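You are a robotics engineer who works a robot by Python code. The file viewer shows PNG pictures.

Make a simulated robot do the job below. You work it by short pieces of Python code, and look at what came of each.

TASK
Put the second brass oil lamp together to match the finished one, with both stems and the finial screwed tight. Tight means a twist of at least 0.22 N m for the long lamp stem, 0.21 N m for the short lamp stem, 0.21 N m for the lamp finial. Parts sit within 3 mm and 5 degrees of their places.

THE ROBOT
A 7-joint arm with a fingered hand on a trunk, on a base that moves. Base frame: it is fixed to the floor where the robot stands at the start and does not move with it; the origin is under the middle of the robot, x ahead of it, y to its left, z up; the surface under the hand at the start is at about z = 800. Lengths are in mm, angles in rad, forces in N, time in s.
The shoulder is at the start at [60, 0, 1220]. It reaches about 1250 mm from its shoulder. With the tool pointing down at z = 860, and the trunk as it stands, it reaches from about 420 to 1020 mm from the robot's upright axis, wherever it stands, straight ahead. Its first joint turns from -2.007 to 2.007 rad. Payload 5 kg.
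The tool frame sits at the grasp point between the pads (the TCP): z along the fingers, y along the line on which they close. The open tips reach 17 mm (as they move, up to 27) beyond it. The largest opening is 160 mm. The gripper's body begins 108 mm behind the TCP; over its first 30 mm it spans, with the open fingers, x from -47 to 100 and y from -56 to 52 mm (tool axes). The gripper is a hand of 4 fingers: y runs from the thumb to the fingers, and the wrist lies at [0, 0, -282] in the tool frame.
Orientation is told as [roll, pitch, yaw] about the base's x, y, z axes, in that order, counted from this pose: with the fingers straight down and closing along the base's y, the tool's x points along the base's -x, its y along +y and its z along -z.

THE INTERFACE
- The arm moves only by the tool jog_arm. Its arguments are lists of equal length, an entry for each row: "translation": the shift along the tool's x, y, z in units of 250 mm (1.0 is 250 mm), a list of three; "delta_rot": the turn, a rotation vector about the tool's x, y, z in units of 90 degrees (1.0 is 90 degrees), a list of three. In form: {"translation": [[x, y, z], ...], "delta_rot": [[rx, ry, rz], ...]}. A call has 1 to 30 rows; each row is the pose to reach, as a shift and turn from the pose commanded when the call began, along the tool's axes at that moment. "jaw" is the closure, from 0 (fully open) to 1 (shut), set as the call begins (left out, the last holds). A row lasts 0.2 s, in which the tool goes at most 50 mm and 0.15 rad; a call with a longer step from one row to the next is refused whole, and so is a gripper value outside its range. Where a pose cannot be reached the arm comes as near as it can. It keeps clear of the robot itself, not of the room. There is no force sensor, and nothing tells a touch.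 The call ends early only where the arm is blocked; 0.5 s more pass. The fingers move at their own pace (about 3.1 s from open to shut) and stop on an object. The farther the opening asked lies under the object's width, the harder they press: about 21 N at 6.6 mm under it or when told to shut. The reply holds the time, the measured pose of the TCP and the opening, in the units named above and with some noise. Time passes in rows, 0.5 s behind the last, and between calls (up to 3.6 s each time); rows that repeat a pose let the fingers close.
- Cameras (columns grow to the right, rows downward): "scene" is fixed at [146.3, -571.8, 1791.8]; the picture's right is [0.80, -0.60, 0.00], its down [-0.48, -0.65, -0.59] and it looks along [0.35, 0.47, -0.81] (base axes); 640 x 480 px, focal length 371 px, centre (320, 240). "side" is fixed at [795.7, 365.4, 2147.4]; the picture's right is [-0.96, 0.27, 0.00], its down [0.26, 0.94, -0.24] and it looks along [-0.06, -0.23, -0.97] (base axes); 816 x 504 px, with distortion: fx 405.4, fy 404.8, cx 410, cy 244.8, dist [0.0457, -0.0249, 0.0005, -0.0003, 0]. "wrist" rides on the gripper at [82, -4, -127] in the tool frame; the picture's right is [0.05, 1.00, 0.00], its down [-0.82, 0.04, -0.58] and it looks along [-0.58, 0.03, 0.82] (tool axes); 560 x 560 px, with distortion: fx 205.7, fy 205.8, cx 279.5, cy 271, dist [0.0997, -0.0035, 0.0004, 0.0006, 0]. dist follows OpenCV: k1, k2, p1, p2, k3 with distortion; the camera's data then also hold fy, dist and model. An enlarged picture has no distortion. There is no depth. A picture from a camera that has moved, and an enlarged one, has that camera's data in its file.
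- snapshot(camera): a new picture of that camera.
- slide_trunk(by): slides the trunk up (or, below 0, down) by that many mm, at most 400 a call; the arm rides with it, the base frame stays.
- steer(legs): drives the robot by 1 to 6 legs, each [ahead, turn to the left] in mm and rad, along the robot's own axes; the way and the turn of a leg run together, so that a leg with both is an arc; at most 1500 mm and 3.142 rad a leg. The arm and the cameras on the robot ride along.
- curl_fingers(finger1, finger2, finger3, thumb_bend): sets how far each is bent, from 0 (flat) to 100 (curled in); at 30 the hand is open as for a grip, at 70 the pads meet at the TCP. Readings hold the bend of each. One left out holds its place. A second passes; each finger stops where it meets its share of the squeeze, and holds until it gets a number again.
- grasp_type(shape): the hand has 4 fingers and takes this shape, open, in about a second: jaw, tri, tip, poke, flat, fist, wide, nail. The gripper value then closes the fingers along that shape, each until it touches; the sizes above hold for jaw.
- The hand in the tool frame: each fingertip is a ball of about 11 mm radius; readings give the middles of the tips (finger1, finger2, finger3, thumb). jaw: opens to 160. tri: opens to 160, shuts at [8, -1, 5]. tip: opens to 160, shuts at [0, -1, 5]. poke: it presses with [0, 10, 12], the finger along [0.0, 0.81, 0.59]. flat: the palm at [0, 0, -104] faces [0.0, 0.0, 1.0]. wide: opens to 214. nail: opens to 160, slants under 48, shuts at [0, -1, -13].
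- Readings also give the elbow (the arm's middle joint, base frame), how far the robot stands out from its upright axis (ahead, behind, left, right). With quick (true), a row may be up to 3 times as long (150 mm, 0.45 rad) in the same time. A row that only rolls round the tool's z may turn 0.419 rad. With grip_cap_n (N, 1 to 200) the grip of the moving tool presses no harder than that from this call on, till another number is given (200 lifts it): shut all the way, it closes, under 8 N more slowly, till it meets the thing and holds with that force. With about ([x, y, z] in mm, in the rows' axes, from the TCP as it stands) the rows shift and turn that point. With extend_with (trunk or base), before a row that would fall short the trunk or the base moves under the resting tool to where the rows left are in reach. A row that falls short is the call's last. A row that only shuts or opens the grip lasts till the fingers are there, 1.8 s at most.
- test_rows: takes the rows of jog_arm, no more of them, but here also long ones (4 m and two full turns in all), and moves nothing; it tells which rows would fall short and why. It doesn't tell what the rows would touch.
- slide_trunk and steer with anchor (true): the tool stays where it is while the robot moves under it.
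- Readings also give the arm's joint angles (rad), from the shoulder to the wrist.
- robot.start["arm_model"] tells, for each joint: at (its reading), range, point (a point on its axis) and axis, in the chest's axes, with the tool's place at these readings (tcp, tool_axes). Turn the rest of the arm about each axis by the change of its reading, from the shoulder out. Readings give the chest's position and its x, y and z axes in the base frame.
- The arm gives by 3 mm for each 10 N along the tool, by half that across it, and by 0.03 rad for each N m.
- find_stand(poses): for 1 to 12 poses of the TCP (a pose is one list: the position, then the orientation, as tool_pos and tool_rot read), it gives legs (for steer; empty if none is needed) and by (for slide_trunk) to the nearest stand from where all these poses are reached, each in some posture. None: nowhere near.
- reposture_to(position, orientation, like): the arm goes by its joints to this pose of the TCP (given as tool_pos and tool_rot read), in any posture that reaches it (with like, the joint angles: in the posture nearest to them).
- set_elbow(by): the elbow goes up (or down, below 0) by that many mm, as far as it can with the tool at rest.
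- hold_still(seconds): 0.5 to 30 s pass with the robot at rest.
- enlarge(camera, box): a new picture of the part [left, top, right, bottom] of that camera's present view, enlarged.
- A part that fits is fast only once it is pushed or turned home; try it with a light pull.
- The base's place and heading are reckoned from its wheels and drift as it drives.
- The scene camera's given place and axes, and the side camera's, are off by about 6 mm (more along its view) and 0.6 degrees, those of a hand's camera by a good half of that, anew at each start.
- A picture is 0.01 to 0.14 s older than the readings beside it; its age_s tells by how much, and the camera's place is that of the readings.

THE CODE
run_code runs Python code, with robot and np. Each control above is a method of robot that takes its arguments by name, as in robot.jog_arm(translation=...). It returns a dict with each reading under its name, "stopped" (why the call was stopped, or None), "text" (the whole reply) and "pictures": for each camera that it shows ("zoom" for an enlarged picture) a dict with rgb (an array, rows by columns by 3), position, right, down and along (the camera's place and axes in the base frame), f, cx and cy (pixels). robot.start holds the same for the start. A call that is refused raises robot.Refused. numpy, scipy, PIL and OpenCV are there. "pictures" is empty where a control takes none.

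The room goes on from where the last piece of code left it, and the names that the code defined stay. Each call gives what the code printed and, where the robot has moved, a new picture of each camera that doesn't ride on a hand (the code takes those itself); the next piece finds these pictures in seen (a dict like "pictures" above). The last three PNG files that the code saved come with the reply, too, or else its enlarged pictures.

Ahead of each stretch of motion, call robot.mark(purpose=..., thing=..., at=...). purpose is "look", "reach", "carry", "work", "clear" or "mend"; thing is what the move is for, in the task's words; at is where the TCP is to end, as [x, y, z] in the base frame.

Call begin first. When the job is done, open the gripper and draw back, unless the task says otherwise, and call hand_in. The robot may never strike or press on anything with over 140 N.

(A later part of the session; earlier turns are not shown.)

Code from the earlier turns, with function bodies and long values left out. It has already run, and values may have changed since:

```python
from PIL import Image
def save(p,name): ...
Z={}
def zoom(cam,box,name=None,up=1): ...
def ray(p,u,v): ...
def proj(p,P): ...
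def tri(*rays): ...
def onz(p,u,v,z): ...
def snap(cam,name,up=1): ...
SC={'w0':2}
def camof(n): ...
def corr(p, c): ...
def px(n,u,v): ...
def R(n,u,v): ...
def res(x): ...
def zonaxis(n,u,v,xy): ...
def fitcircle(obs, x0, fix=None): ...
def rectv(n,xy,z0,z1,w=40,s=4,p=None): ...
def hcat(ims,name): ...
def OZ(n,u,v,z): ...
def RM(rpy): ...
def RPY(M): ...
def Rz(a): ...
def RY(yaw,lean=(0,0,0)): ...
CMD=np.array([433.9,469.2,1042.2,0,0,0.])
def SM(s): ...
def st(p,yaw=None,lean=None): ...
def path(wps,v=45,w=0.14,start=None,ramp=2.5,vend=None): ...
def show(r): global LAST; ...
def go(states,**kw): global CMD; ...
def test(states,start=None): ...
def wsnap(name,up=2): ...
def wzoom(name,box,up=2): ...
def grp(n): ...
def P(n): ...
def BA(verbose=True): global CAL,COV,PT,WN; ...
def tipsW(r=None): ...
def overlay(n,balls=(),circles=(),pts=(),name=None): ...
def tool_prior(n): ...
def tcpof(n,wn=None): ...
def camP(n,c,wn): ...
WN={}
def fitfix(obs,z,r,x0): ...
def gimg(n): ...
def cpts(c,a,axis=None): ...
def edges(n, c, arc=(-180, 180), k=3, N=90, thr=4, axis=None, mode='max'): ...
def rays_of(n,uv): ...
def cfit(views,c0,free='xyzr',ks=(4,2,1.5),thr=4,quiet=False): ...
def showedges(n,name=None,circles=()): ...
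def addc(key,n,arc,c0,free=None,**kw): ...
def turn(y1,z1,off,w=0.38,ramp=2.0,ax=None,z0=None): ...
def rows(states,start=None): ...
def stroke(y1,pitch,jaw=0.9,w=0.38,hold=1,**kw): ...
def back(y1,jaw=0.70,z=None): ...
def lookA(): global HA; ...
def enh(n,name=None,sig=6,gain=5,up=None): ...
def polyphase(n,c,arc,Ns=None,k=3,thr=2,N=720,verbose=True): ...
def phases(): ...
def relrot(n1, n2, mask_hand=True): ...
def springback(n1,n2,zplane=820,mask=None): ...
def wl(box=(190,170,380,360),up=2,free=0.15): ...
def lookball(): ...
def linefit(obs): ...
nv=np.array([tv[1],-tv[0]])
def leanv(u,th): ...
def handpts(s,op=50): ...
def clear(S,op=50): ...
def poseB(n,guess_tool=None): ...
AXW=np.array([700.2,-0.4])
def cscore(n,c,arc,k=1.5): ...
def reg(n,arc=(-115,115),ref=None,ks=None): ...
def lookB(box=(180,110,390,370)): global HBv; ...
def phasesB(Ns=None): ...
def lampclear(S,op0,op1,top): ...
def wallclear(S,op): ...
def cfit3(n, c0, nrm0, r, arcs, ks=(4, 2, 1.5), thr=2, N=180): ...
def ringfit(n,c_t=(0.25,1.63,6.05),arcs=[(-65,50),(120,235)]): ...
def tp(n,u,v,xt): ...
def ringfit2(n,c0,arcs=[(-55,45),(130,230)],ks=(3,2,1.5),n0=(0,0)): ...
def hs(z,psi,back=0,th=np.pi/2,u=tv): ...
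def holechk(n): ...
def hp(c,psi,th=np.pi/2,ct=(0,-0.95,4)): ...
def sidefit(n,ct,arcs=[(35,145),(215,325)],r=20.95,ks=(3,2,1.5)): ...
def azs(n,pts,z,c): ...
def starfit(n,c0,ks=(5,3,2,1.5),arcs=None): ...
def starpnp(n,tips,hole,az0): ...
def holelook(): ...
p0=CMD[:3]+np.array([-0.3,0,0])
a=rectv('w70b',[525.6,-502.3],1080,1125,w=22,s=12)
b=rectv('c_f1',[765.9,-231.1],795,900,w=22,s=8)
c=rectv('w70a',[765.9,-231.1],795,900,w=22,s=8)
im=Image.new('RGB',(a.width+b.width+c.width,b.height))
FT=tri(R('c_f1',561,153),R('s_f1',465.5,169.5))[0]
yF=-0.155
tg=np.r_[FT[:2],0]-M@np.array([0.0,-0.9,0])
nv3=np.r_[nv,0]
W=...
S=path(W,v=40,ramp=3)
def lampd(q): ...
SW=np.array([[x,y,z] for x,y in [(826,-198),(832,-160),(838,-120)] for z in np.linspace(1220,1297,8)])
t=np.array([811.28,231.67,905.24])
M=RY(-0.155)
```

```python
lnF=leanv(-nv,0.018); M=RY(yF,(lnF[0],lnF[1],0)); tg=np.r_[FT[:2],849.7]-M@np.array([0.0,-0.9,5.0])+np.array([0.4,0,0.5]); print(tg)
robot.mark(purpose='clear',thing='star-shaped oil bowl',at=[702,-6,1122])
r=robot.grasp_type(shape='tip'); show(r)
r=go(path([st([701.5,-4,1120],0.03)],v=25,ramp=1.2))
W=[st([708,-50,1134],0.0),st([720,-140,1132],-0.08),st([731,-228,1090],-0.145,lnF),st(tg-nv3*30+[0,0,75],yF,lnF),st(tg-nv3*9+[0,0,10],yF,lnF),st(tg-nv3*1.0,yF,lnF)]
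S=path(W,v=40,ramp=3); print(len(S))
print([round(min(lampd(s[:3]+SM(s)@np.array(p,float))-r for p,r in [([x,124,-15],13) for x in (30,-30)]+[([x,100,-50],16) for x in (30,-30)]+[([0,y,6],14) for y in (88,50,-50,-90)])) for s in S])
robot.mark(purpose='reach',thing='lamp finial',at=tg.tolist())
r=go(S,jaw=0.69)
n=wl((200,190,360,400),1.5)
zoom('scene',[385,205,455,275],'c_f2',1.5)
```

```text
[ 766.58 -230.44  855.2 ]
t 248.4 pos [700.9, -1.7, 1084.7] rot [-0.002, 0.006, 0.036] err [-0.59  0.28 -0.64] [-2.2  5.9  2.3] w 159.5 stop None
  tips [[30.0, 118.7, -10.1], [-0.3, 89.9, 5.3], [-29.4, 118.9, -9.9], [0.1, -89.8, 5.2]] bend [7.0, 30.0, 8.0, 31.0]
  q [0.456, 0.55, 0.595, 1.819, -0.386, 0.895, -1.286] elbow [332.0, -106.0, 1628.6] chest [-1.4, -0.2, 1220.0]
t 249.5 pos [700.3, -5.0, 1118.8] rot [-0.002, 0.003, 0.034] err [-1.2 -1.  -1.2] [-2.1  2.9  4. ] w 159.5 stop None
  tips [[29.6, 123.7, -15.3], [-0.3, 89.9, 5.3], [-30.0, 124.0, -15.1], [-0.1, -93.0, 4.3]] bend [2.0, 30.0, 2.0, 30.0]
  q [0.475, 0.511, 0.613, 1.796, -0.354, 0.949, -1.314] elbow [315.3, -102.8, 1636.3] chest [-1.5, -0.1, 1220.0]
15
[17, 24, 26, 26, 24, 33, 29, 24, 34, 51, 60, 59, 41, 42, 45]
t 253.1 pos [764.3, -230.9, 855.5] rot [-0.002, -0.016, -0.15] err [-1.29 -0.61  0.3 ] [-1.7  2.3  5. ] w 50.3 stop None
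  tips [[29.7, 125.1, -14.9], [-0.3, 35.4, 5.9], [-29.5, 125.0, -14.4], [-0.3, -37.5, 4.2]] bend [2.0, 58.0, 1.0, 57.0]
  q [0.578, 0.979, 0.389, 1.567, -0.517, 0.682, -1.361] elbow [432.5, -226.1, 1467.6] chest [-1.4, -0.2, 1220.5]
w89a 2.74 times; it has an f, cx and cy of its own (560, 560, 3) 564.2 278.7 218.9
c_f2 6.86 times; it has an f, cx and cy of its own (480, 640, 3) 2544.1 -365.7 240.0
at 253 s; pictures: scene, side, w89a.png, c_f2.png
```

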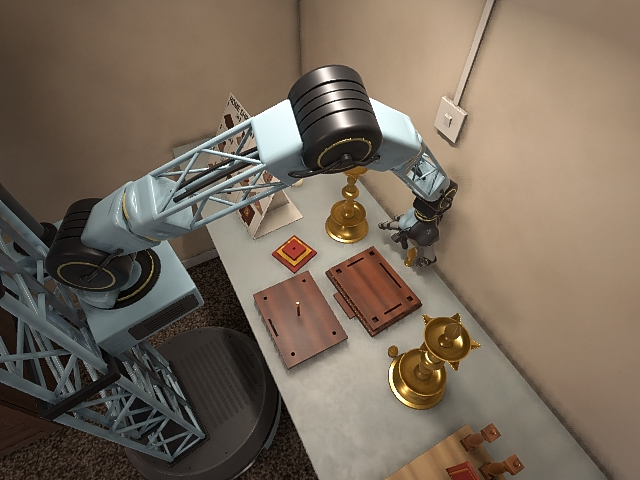

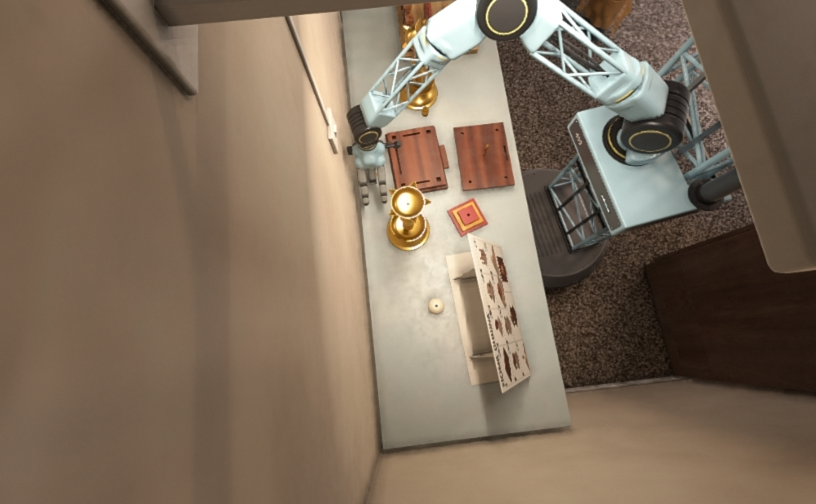

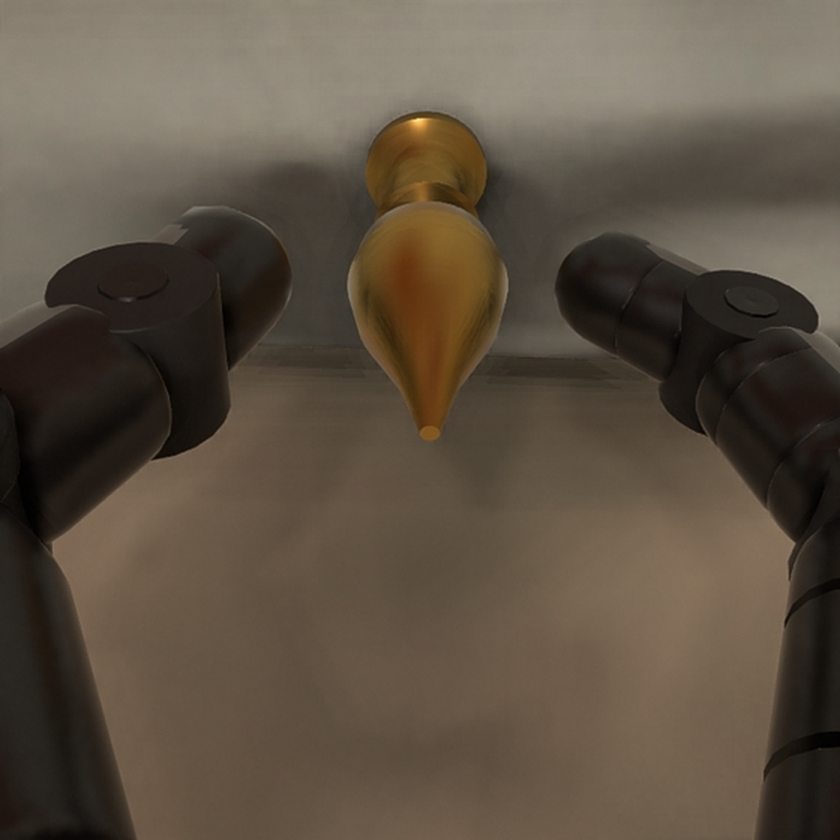

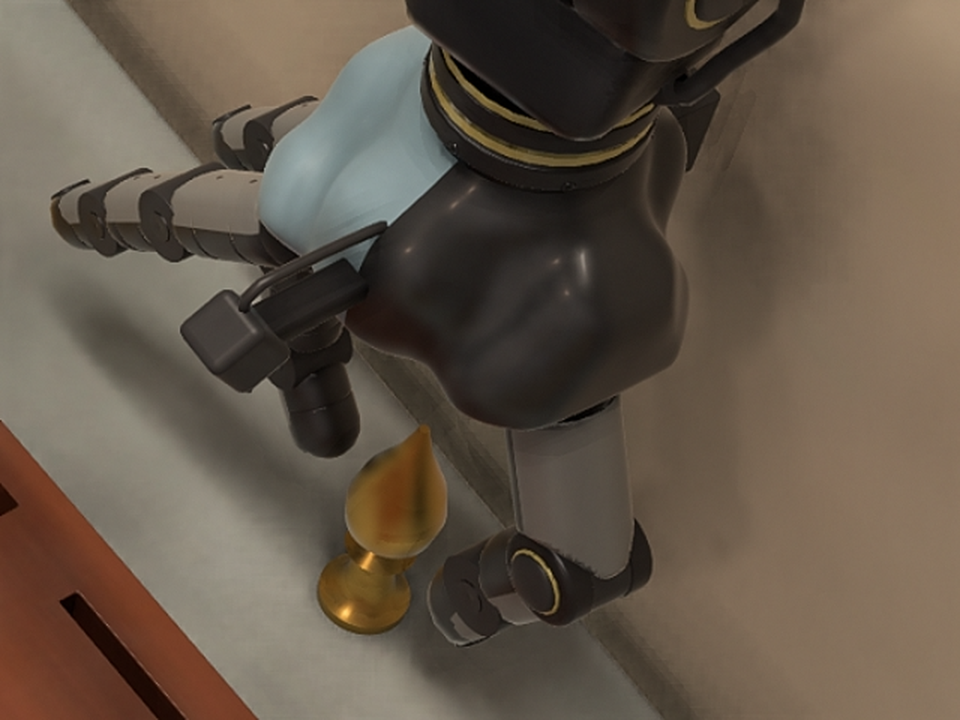

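```python
n='w89a'; t,M=tcpof(n)
tipw=OZ(n,429.5,433,890.7); print('tip',tipw,M.T@(tipw-t))
fb=cfit({n:(-110,110)},np.r_[FT[:2],803,14],'xyr',ks=(4,2,1.5),thr=2); showedges(n); print('base',M.T@(fb[:3]-t))
o,d1=R(n,347.5,287); o,d2=R(n,508,287); ang=np.arccos(d1@d2); dm=(d1+d2)/np.linalg.norm(d1+d2); b=o+dm*14.8/np.sin(ang/2); print('bulb',b,M.T@(b-t))
print(tri(R(n,429.5,433),R('c_f2',424,430)),t)
print('pinch level',M.T@(np.r_[(tipw[:2]+fb[:2])/2,849.7]-t))
```

```text
tip [ 765.48 -230.73  890.7 ] [ -1.46   0.17 -35.05]
  circle [ 764.64 -230.7   803.     13.95] n 55 med 0.12
base [ 0.83  0.21 52.63]
bulb [ 764.74 -230.62  852.47] [-0.07  0.22  3.17]
(array([ 766.63, -230.85,  889.39]), [0.07262011651976305, 0.07262011651975658]) [ 764.59 -230.82  855.63]
pinch level [-0.36  0.18  5.94]
at 253 s; pictures: w89a.png
```

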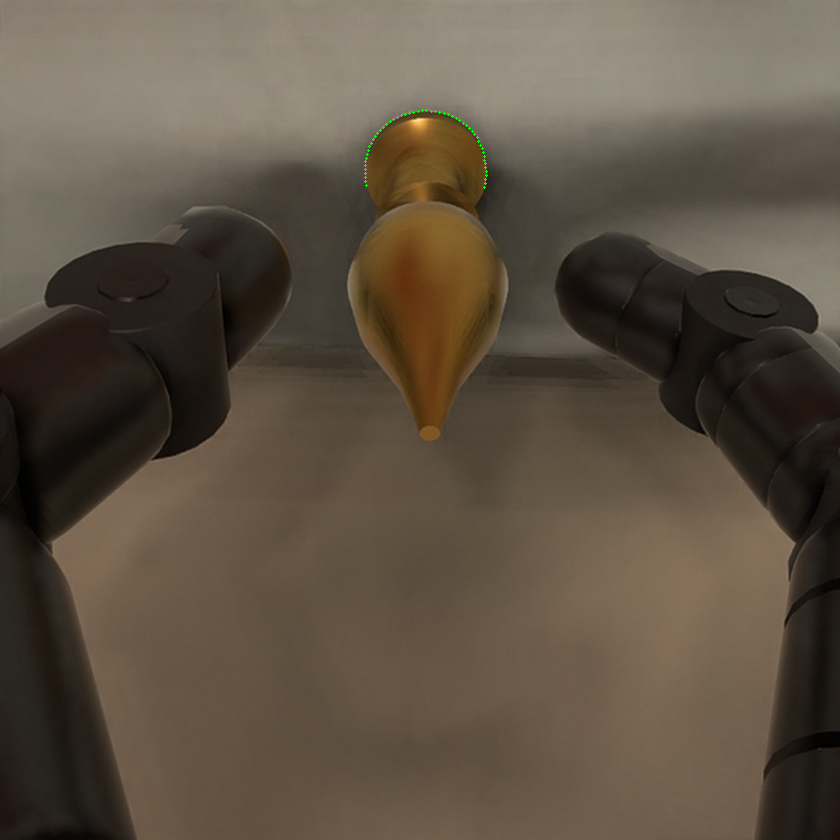

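```python
s=st(CMD[:3]+np.array([0.9,0.5,-0.7]))
robot.mark(purpose='reach',thing='lamp finial',at=s[:3].tolist())
r=go([s]*6,jaw=0.95)
S=path([st(s[:3]-nv3*1.5+[0,0,8]),st(s[:3]-nv3*16+[0,0,30])],v=8,ramp=2); print(len(S))
robot.mark(purpose='carry',thing='lamp finial',at=[700,0,1130])
r=go(S)
def finfit(n,tipuv,base0=(0.8,0.2,52.6)):
    t,M=tcpof(n); fb=cfit({n:(-110,110)},np.r_[t+M@np.array(base0),13.95],'xyz',ks=(5,3,2,1.5),thr=2); showedges(n)
    o,d=R(n,*tipuv); tp_=o+d*(fb[2]+87.7-o[2])/d[2]; print('base',fb[:3],M.T@(fb[:3]-t),'tip',tp_,M.T@(tp_-t),'tilt deg',np.degrees((tp_-fb[:3])[:2]/87.7)); return fb[:3],tp_
n=wl((200,190,360,400),1.5)
```

```text
t 254.8 pos [766.6, -230.8, 853.6] rot [-0.002, -0.016, -0.15] err [ 0.11 -1.01 -0.9 ] [-1.7  2.3  5. ] w 27.5 stop None
  tips [[30.1, 107.6, -2.4], [0.3, 21.5, 4.1], [-29.3, 107.9, -2.9], [0.5, -24.7, 3.2]] bend [16.0, 65.0, 16.0, 63.0]
  q [0.576, 0.981, 0.387, 1.564, -0.518, 0.682, -1.361] elbow [435.0, -225.9, 1465.9] chest [-1.2, -0.3, 1220.4]
6
t 256.4 pos [750.0, -228.4, 883.1] rot [-0.002, -0.016, -0.15] err [-0.68 -1.04 -1.4 ] [-1.7  2.3  5. ] w 27.5 stop None
  tips [[30.0, 97.1, 3.6], [0.3, 21.5, 4.1], [-29.6, 94.8, 5.3], [0.5, -24.7, 3.2]] bend [25.0, 65.0, 27.0, 63.0]
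  q [0.597, 0.916, 0.4, 1.627, -0.506, 0.686, -1.363] elbow [416.2, -221.4, 1493.0] chest [-1.3, -0.3, 1220.5]
w90a 2.74 times; it has an f, cx and cy of its own (560, 560, 3) 564.2 278.7 218.9
at 256 s; pictures: scene, side, w90a.png
```

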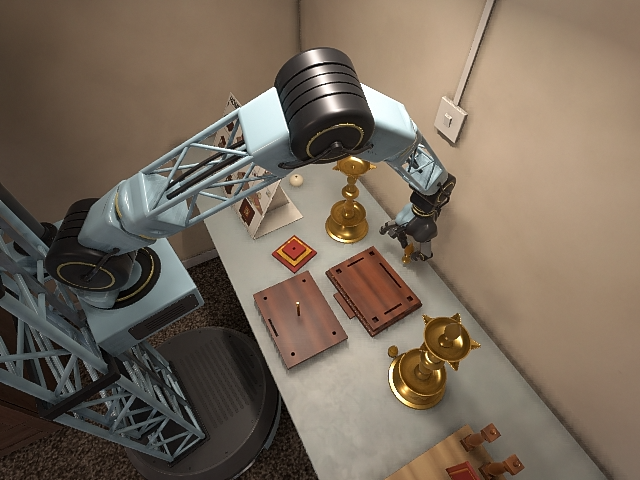

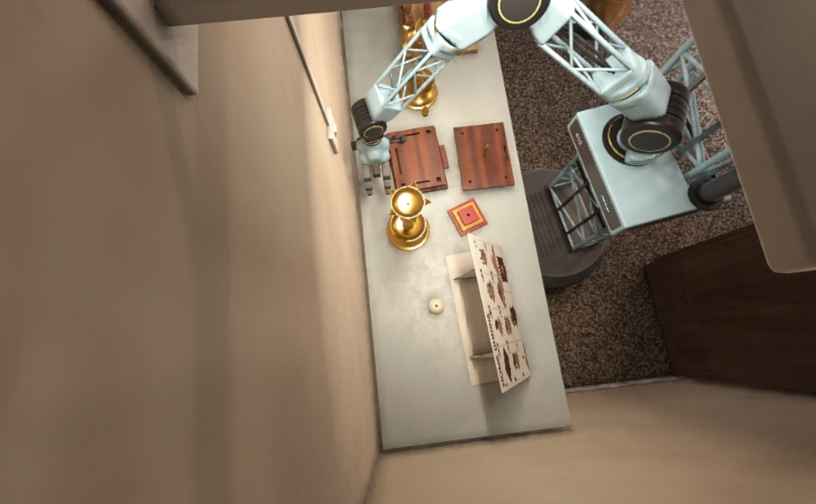

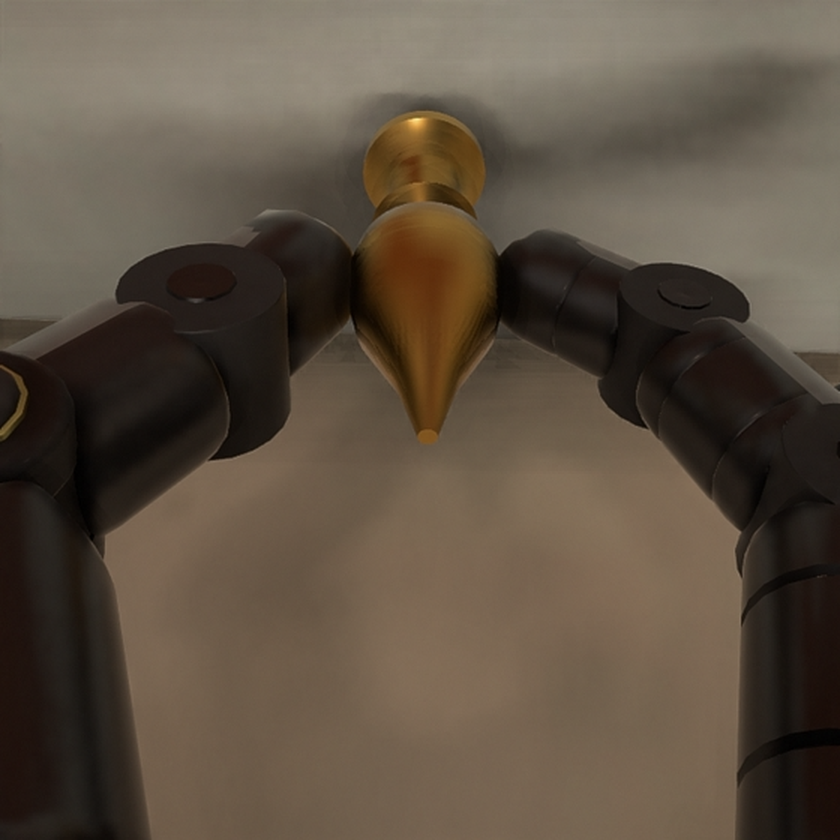

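```python
b,tp_=finfit('w90a',(428,436.5)); t,M=tcpof('w90a'); ctF=M.T@(b-t); axF=M.T@(tp_-b); axF/=np.linalg.norm(axF); print(ctF,axF)
yw=1.40
# lean that makes the finial upright at the lamp
a=RY(yw)@axF; lnL=np.array([a[1],-a[0]])/a[2]; print('lean',lnL)
M=RY(yw,(lnL[0],lnL[1],0)); hv=np.r_[AXW,1078.4+6+2.8]-M@ctF+np.array([0.8,0.5,0.8]); print(hv)
W=[st([734,-222,950],-0.05,lnF),st([722,-200,1090],0.45,lnF*0.5),st([712,-110,1160],0.95,lnL*0.5),st([hv[0]+1,hv[1]-12,1162],1.36,lnL),st(hv,yw,lnL)]
S=path(W,v=34,ramp=3.5); print(len(S)); test(S)
for s in S:
    M=SM(s); pts=[([x,98,4],14) for x in (30,-30)]+[([x,85,-40],16) for x in (30,-30)]+[([0,0,55],15)]
    print(np.round(s[:3]),round(min(lampd(s[:3]+M@np.array(p,float))-r for p,r in pts)),round(min(np.linalg.norm(SW-(s[:3]+M@np.array(p,float)),axis=1).min()-r for p,r in [([0,0,-282],65),([0,0,-220],50),([-45,0,-150],25),([0,0,-150],58),([0,-65,-58],17)])),end=' | ')
```

```text
circle [ 748.51 -228.76  832.91   13.95] n 54 med 0.18
base [ 748.51 -228.76  832.91] [ 1.65 -0.31 50.83] tip [ 749.22 -228.52  920.61] [ -0.51  -0.13 -36.85] tilt deg [0.47 0.16]
[ 1.65 -0.31 50.83] [-0.02  0.   -1.  ]
lean [ 0.02 -0.  ]
[ 700.86    0.53 1138.85]
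17
17 every row is in reach
fingertips at the last pose, as now bent (base frame): [[599.0, -13.0, 1134.0], [678.0, 4.0, 1133.0], [611.0, 46.0, 1134.0], [725.0, -4.0, 1135.0]]
[ 748. -227.  892.] 58 34 | [ 743. -226.  909.] 61 31 | [ 737. -224.  935.] 71 33 | [ 732. -220.  967.] 80 36 | [ 729. -217. 1000.] 63 38 | [ 727. -213. 1032.] 48 41 | [ 724. -207. 1064.] 30 36 | [ 722. -199. 1093.] 19 43 | [ 719. -182. 1118.] 19 51 | [ 717. -157. 1140.] 35 53 | [ 714. -129. 1156.] 50 51 | [ 711. -100. 1160.] 24 54 | [ 708.  -69. 1161.] 4 58 | [ 704.  -37. 1162.] 4 78 | [ 702.  -10. 1162.] 4 103 | [ 701.   -2. 1146.] -11 112 | [ 701.    1. 1139.] -15 116 |
at 256 s; pictures: scene, side, w90a.png
```

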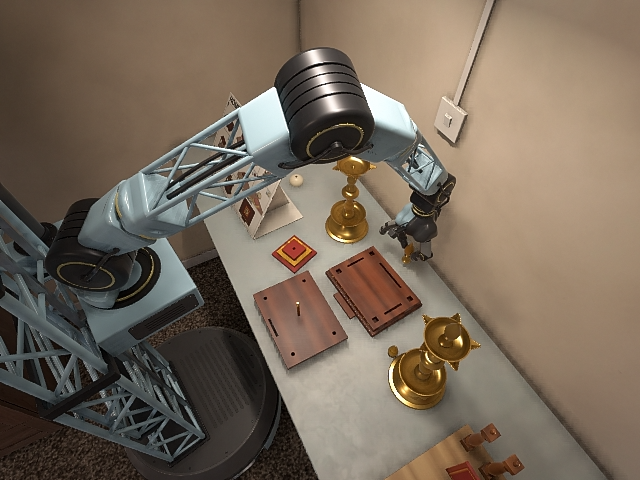

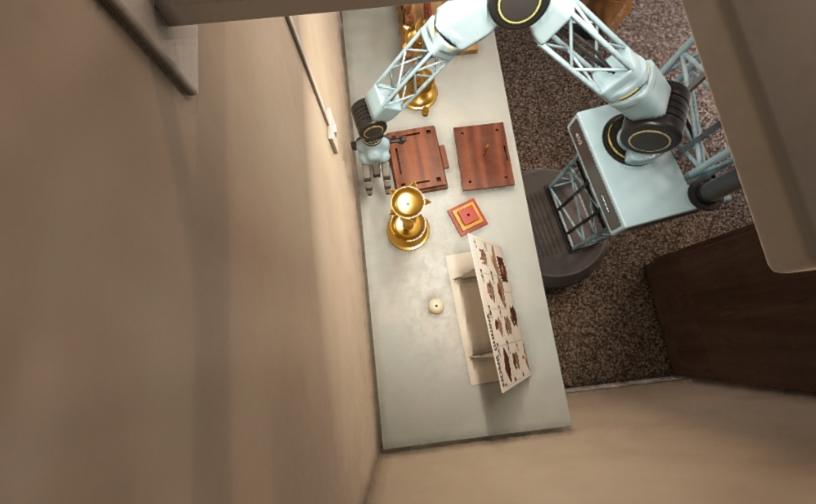

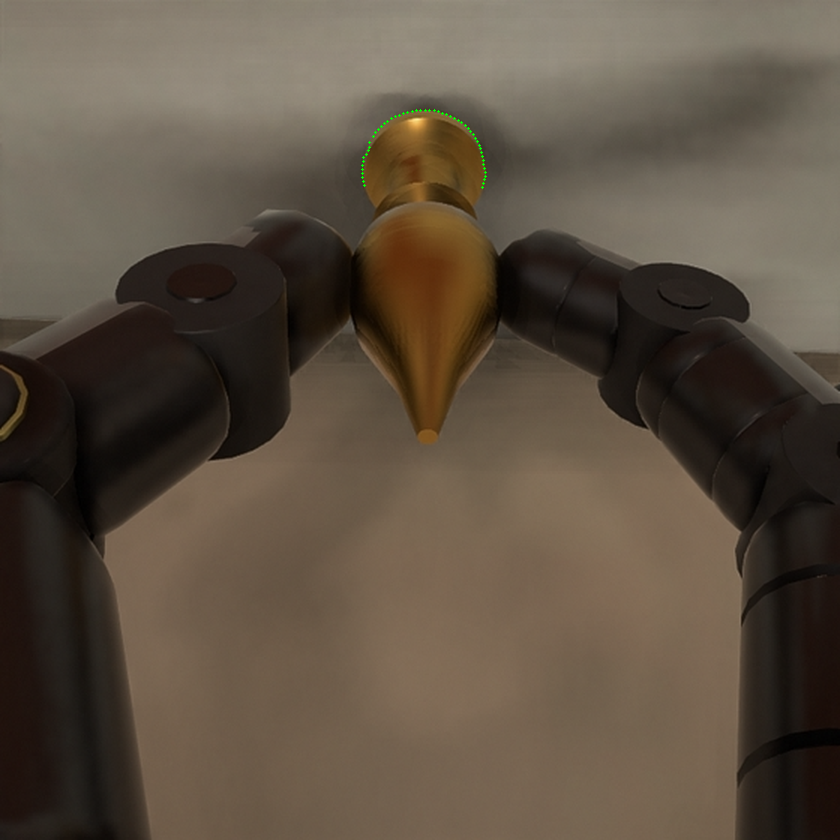

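```python
ctF=np.array([0.95,-0.3,51.3]); axF=np.array([-0.016,0.001,-1]); a=RY(yw)@axF; lnL=np.array([a[1],-a[0]])/a[2]
M=RY(yw,(lnL[0],lnL[1],0)); hv=np.r_[AXW,1078.4+6+2.8]-M@ctF+np.array([0.8,0.5,0.8]); print(hv,lnL)
W=[st([734,-222,950],-0.05,lnF),st([722,-203,1090],0.45,lnF*0.5),st([712,-110,1160],0.95,lnL*0.5),st([hv[0]+1,hv[1]-12,1162],1.36,lnL),st(hv,yw,lnL)]
S=path(W,v=32,ramp=3.5); print(len(S))
robot.mark(purpose='carry',thing='lamp finial',at=hv.tolist())
r=go(S)
n=wl((200,130,360,340),1.5,free=0.05)
zoom('scene',[328,135,388,180],'c_f3',1.5)
```

```text
[ 700.78    0.27 1139.31] [ 0.02 -0.  ]
18
t 260.5 pos [699.7, -1.1, 1139.0] rot [-0.002, -0.021, 1.403] err [-1.08 -1.37 -0.31] [ 4.4 -3.8  3. ] w 27.5 stop None
  tips [[30.0, 97.1, 3.6], [0.3, 21.5, 4.1], [-29.6, 94.8, 5.3], [0.5, -24.7, 3.2]] bend [25.0, 65.0, 27.0, 63.0]
  q [0.721, 0.607, 0.976, 1.792, -0.557, 1.042, -2.513] elbow [313.0, -175.4, 1617.2] chest [-1.2, -0.4, 1220.2]
w91a 2.75 times; it has an f, cx and cy of its own (560, 560, 3) 566.0 278.7 372.2
c_f3 10.67 times; it has an f, cx and cy of its own (480, 640, 3) 3957.5 -85.3 1120.0
at 260 s; pictures: scene, side, w91a.png, c_f3.png
```

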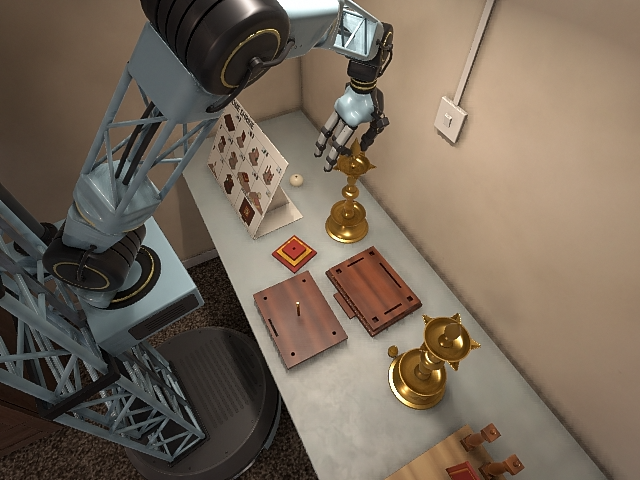

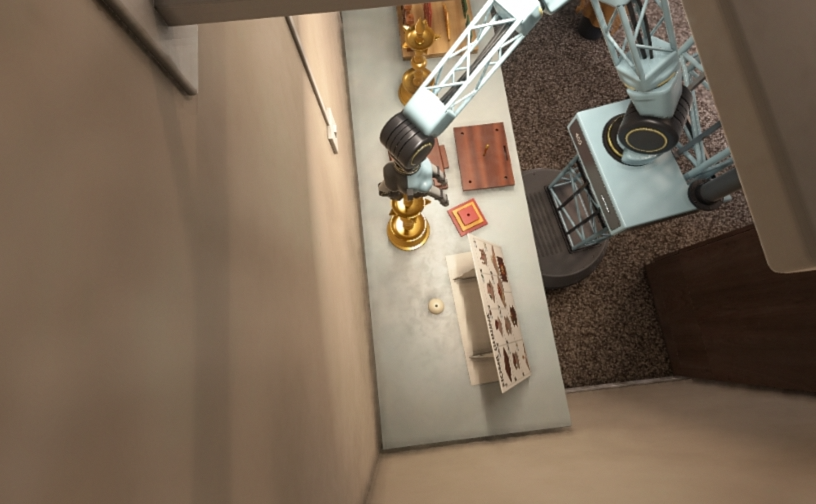

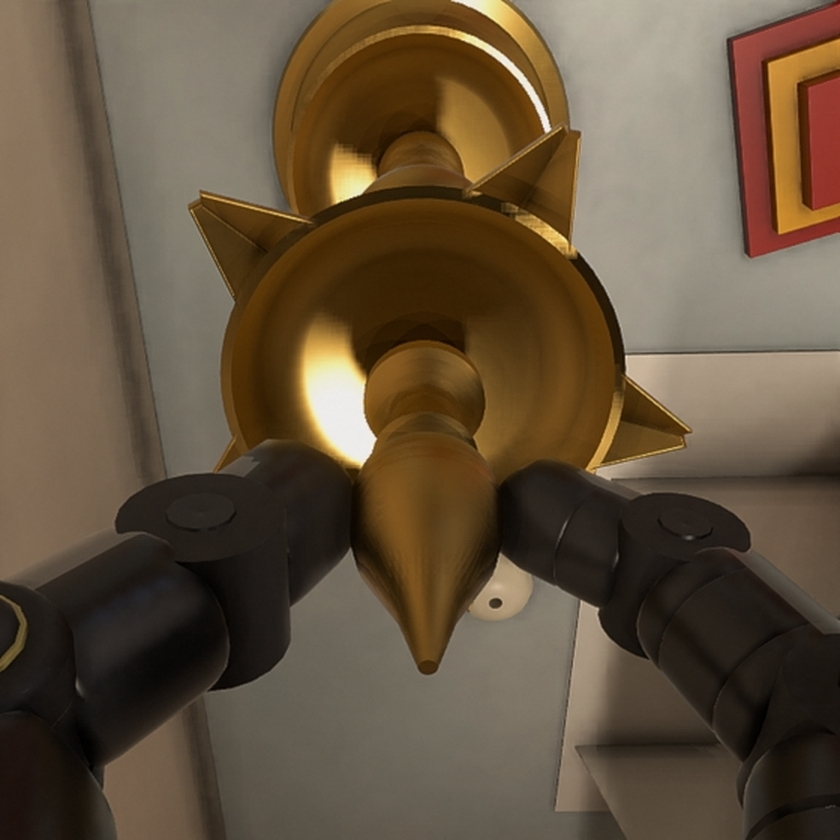

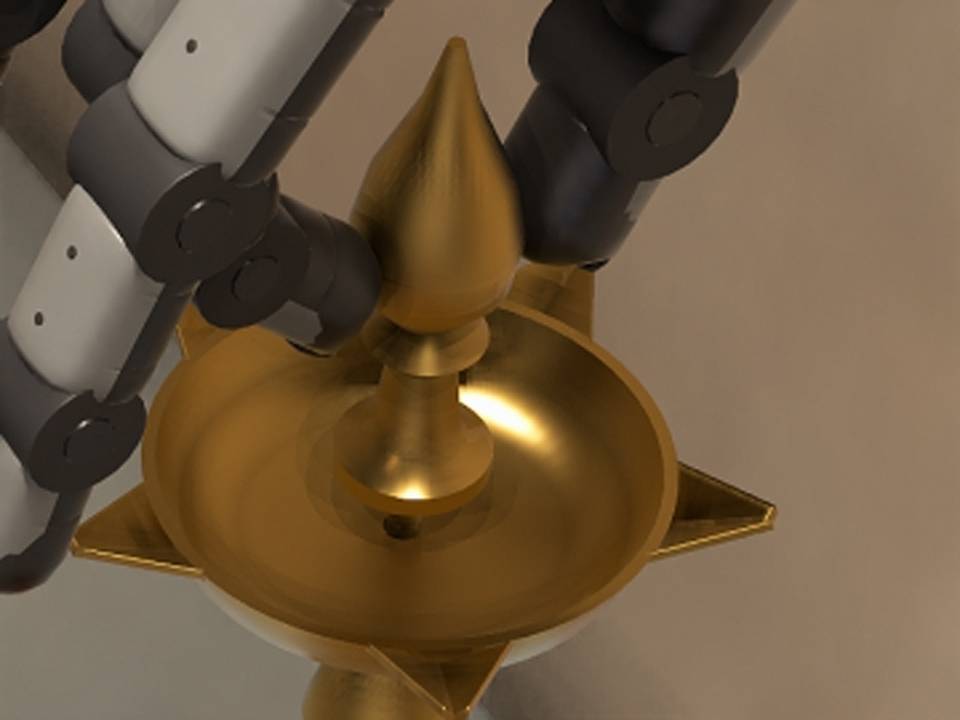

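```python
n='w91a'; reg(n,arc=(-75,75)); t,M=tcpof(n); print('tcp',t,t-CMD[:3])
bw=cfit({n:(-100,100)},np.r_[AXW,1085,47.09],'xyz',ks=(3,2,1.5),thr=2)
bc=cfit({'c_f3':(-100,150)},np.r_[AXW,1085.7,47.09],'xy',ks=(3,2,1.5),thr=2)
print('tip',tri(R(n,428.5,667),R('c_f3',457,41)))
b=t+M@ctF; print('base by hand',b)
fc=cfit({'c_f3':(-100,100)},np.r_[b[:2],b[2]+0.7,13.95],'xy',ks=(2,1.5,1),thr=2); showedges('c_f3')
fw=cfit({n:(-110,110)},np.r_[b,13.95],'xy',ks=(2,1.5,1),thr=2); showedges(n)
```

```text
reg [-0.41  0.04 -2.47] score 0.34
tcp [ 699.11   -1.64 1137.03] [-1.66 -1.91 -2.28]
  circle [ 699.92   -0.16 1082.13   47.09] n 49 med 0.11
  circle [ 699.63   -0.79 1085.7    47.09] n 62 med 0.4
tip (array([ 698.94,   -2.8 , 1176.18]), [0.9125997985436658, 0.9125997985436655])
base by hand [ 699.53   -1.59 1085.72]
  circle [ 699.26   -1.68 1086.42   13.95] n 48 med 0.14
  circle [ 699.46   -2.08 1085.72   13.95] n 55 med 0.18
at 260 s; pictures: c_f3.png, w91a.png
```

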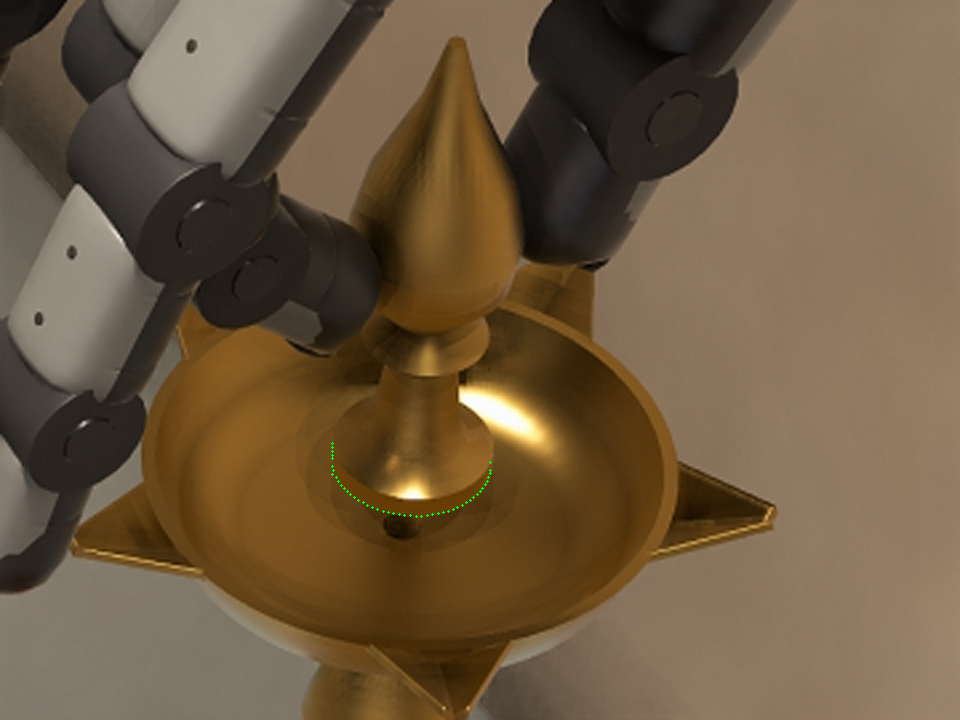

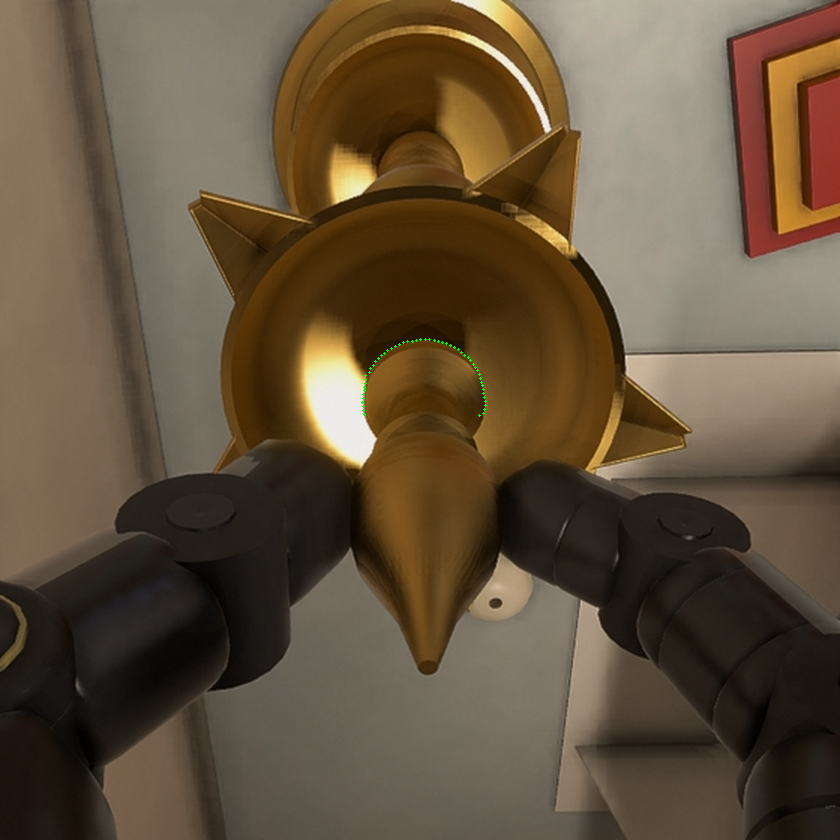

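```python
p0=CMD[:3]+np.array([0.4,0.7,0])
S=path([st(p0+[0,0,-3]),st(p0+[0,0,-10.2])],v=3.2,ramp=1.5); print(len(S))
robot.mark(purpose='carry',thing='lamp finial',at=S[-1][:3].tolist())
r=go(S)
BW=np.r_[700.1,-0.3,1084.8,47.09]
def lookF(box=(200,130,360,340)):
    n=wl(box,1.5,free=0.05); g=grp(n); WN[g]=np.zeros(6)
    bw=cfit({n:(-100,100)},BW,'xyz',ks=(5,3,2,1.5),thr=2,quiet=True); WN[g][:3]=BW[:3]-bw[:3]; t,M=tcpof(n)
    print(n,'reg',WN[g][:3],'tcp',t,t-CMD[:3]); return n
n=lookF(); t,M=tcpof(n); b=t+M@(ctF+[0,0,2.8]); print('foot by hand',b)
fw=cfit({n:(-80,80)},np.r_[b,13.95],'xy',ks=(2,1.5,1),thr=2); showedges(n)
zoom('scene',[328,135,388,180],'c_f4',1.5)
```

```text
5
t 261.8 pos [701.6, -0.8, 1128.4] rot [0.002, -0.013, 1.401] err [ 0.42 -1.77 -0.71] [-2.8  1.5  1. ] w 27.5 stop None
  tips [[30.0, 97.1, 3.6], [0.3, 21.5, 4.1], [-29.6, 94.8, 5.3], [0.5, -24.7, 3.2]] bend [25.0, 65.0, 27.0, 63.0]
  q [0.705, 0.62, 0.96, 1.792, -0.571, 1.035, -2.501] elbow [319.9, -174.0, 1611.9] chest [-1.1, -0.2, 1220.2]
w92a 2.75 times; it has an f, cx and cy of its own (560, 560, 3) 566.0 278.7 372.2
w92a reg [0.02 0.49 0.78] tcp [ 700.6    -0.98 1129.57] [-0.58 -1.95  0.46]
foot by hand [ 700.76   -1.25 1075.46]
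  circle [ 700.63   -0.55 1075.46   13.95] n 40 med 0.09
c_f4 10.67 times; it has an f, cx and cy of its own (480, 640, 3) 3957.5 -85.3 1120.0
at 262 s; pictures: scene, side, w92a.png, c_f4.png
```

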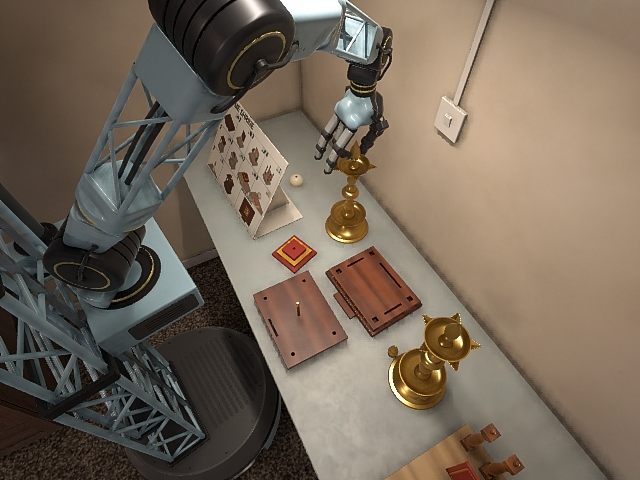

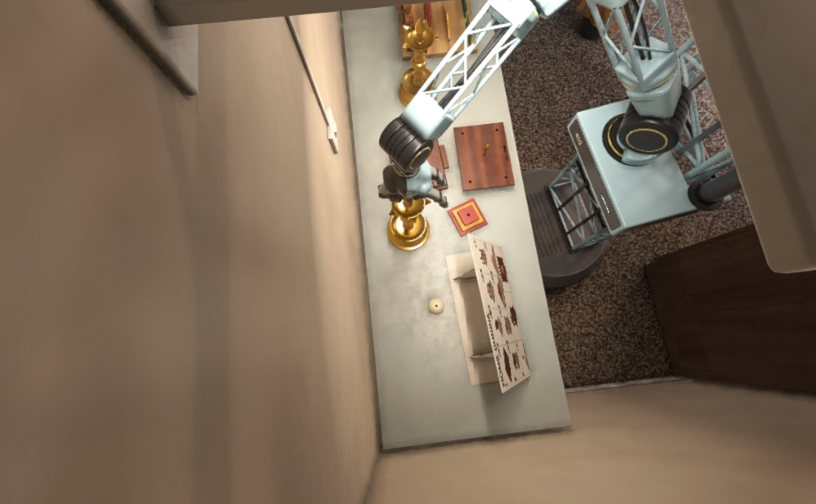

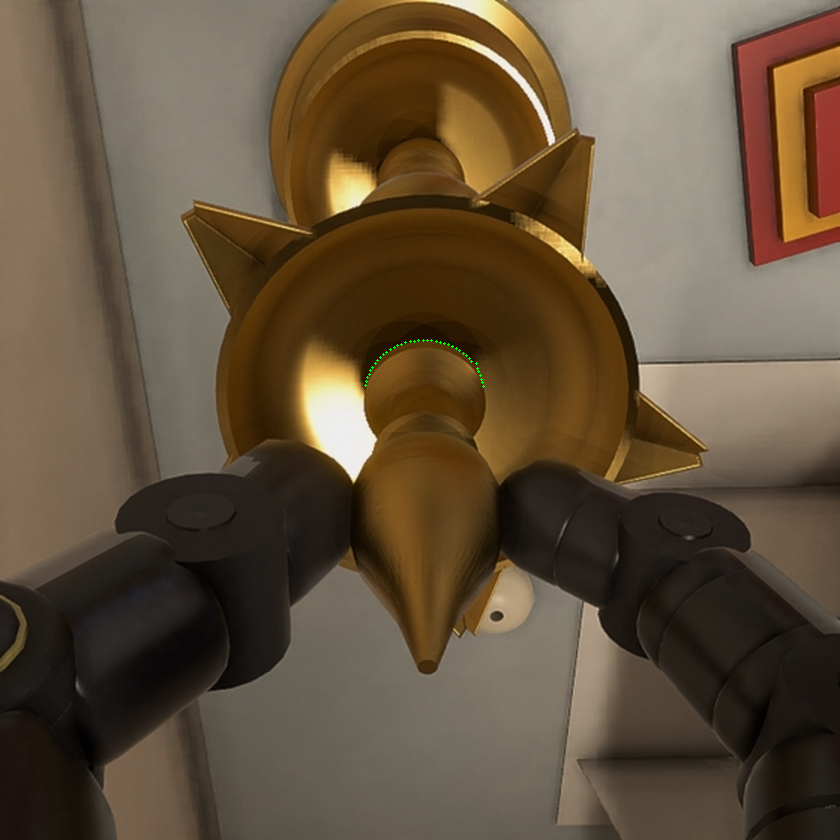

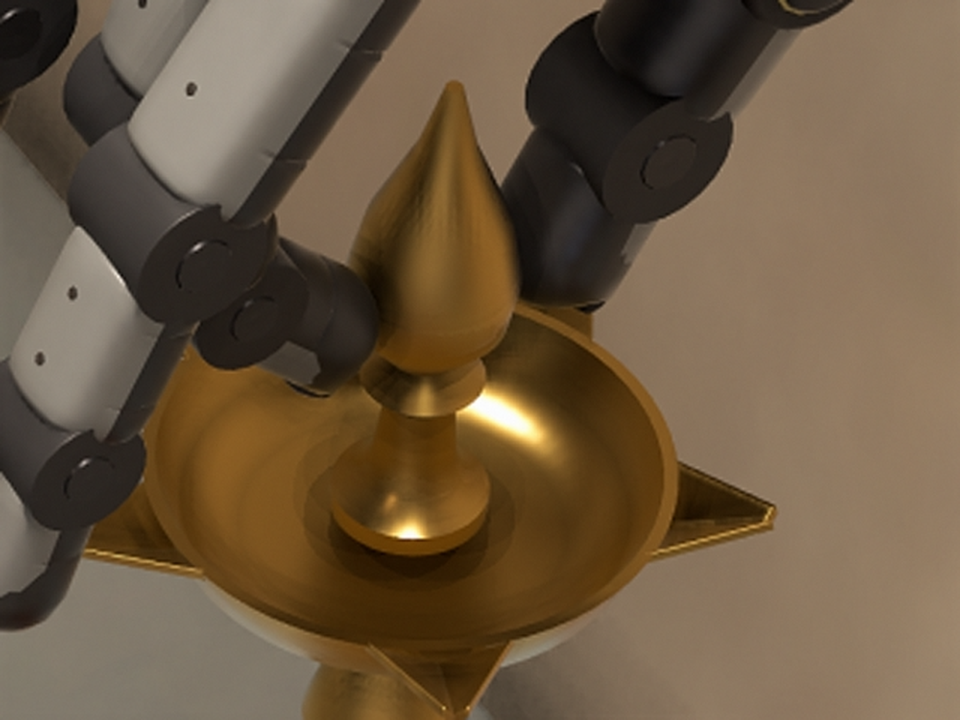

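```python
THING='lamp finial'; OFF=np.array([0.2,-0.2]); AX=np.array([700.7,0.5])
o=RY(1.42)@np.r_[OFF,0]; s=np.r_[AX-o[:2],1126.2,1.42,0,0]
robot.mark(purpose='work',thing=THING,at=s[:3].tolist())
r=go([(CMD+s)/2,s],grip_cap_n=200)
n=lookF(); t,M=tcpof(n); b=t+M@(ctF+[0,0,2.8]); print('foot by hand',b)
fw=cfit({n:(-80,80)},np.r_[b,13.95],'xy',ks=(2,1.5,1),thr=2); showedges(n)
zoom('scene',[328,135,388,180],'c_f5',1.5)
```

```text
t 262.3 pos [700.2, 0.9, 1125.6] rot [-0.002, -0.001, 1.417] err [-0.33  0.17 -0.6 ] [ 0.7 -2.1 -3. ] w 26.9 stop None
  tips [[29.6, 94.5, 4.6], [0.3, 21.5, 4.1], [-29.6, 94.8, 5.3], [-0.3, -24.6, 2.3]] bend [26.0, 65.0, 27.0, 63.0]
  q [0.698, 0.62, 0.956, 1.796, -0.585, 1.035, -2.506] elbow [320.0, -170.5, 1611.6] chest [-1.3, 0.1, 1220.2]
w93a 2.75 times; it has an f, cx and cy of its own (560, 560, 3) 566.0 278.7 372.2
w93a reg [ 0.1  -0.86  1.73] tcp [ 700.27   -0.72 1127.61] [-0.26 -1.45  1.41]
foot by hand [ 700.6    -1.68 1073.51]
  circle [ 701.31   -0.87 1073.51   13.95] n 27 med 0.62
c_f5 10.67 times; it has an f, cx and cy of its own (480, 640, 3) 3957.5 -85.3 1120.0
at 262 s; pictures: scene, side, w93a.png, c_f5.png
```

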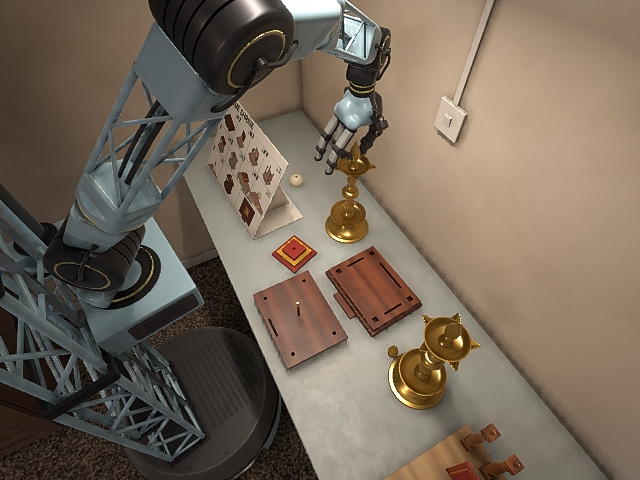

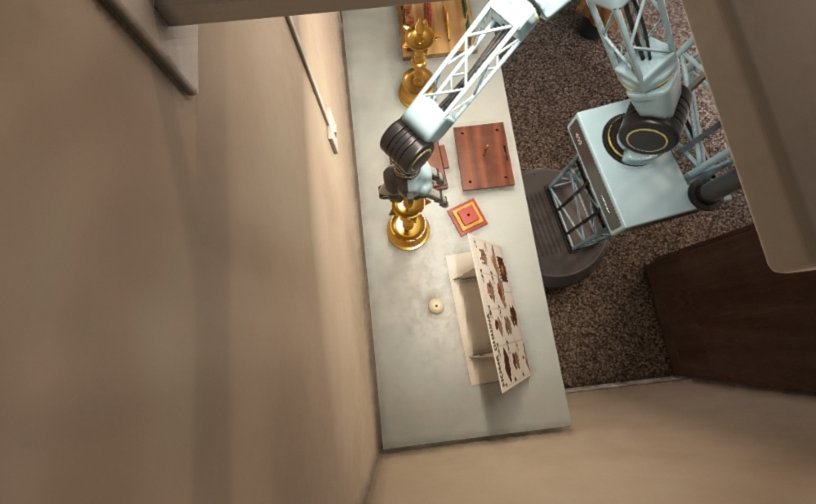

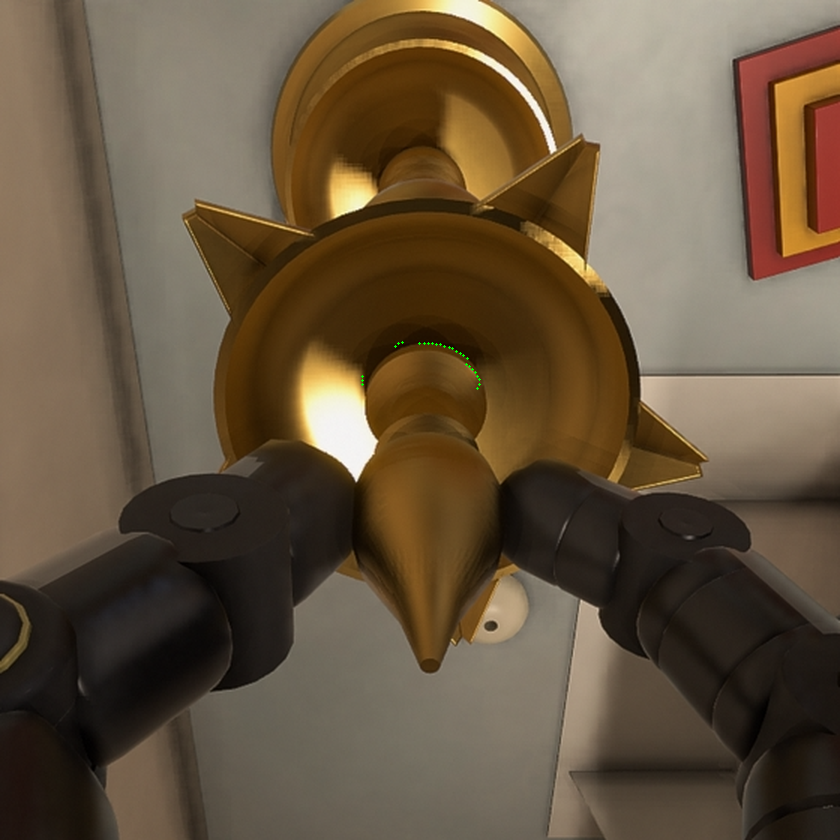

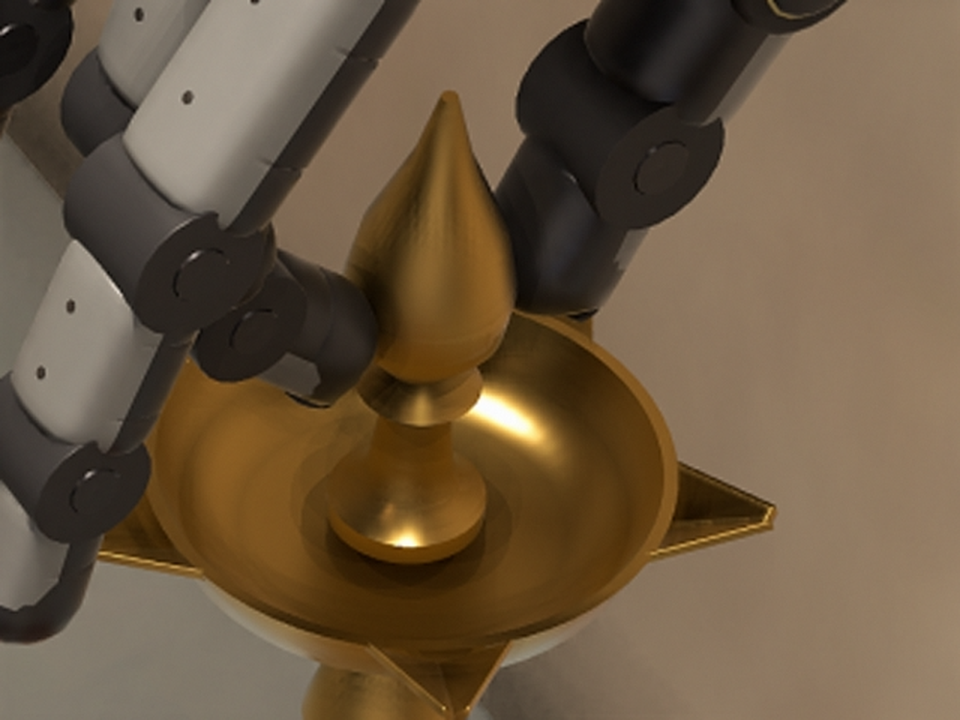

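```python
def tipz(n,guess=None):
    # height of the finial's tip from a scene enlargement (top of its outline against the wall)
    im=np.asarray(Z[n]['rgb']).astype(float); p=P(n)
    zs=np.arange(1150,1180,0.05); uv=proj(p,np.c_[np.tile(AXW,(len(zs),1)),zs])
    from scipy.ndimage import map_coordinates
    sat=(im[...,0]-im[...,2])/(im[...,0]+im[...,2]+1); best=[]
    for du in np.arange(-6,6.1,1):
        v=map_coordinates(sat,[uv[:,1]-0.5,uv[:,0]-0.5+du],order=1); bg=np.median(v[-60:]); fg=np.percentile(v[:150],80); j=np.where(v>(bg+fg)/2)[0]
        best.append(zs[j.max()] if len(j) else 0)
    return round(float(max(best)),2)
print([tipz(k) for k in ['c_f4','c_f5']])
print('model tip - rim', tri(R('c_ref2',644,36),R('s_ref2',571,32))[0], cfit({'c_ref2':(-120,120),'s_ref2':(-120,120)},np.r_[525.3,-502.3,1085,47.09],'xyz',ks=(8,4,2,1.5),thr=2))
for y1 in (-4.85,-4.5): test(turn(y1,CMD[2]-1.2,OFF))
```

```text
[1167.25, 1165.2]
  circle [ 524.59 -502.42 1085.53   47.09] n 114 med 0.22
model tip - rim [ 524.84 -502.21 1159.62] [ 524.59 -502.42 1085.53   47.09]
19 every row is in reach
fingertips at the last pose, as now bent (base frame): [[601.0, -16.0, 1120.0], [678.0, 3.0, 1119.0], [610.0, 43.0, 1119.0], [723.0, -3.0, 1121.0]]
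18 every row is in reach
fingertips at the last pose, as now bent (base frame): [[613.0, -49.0, 1120.0], [678.0, -4.0, 1119.0], [600.0, 10.0, 1119.0], [723.0, 5.0, 1121.0]]
at 262 s; pictures: scene, side
```

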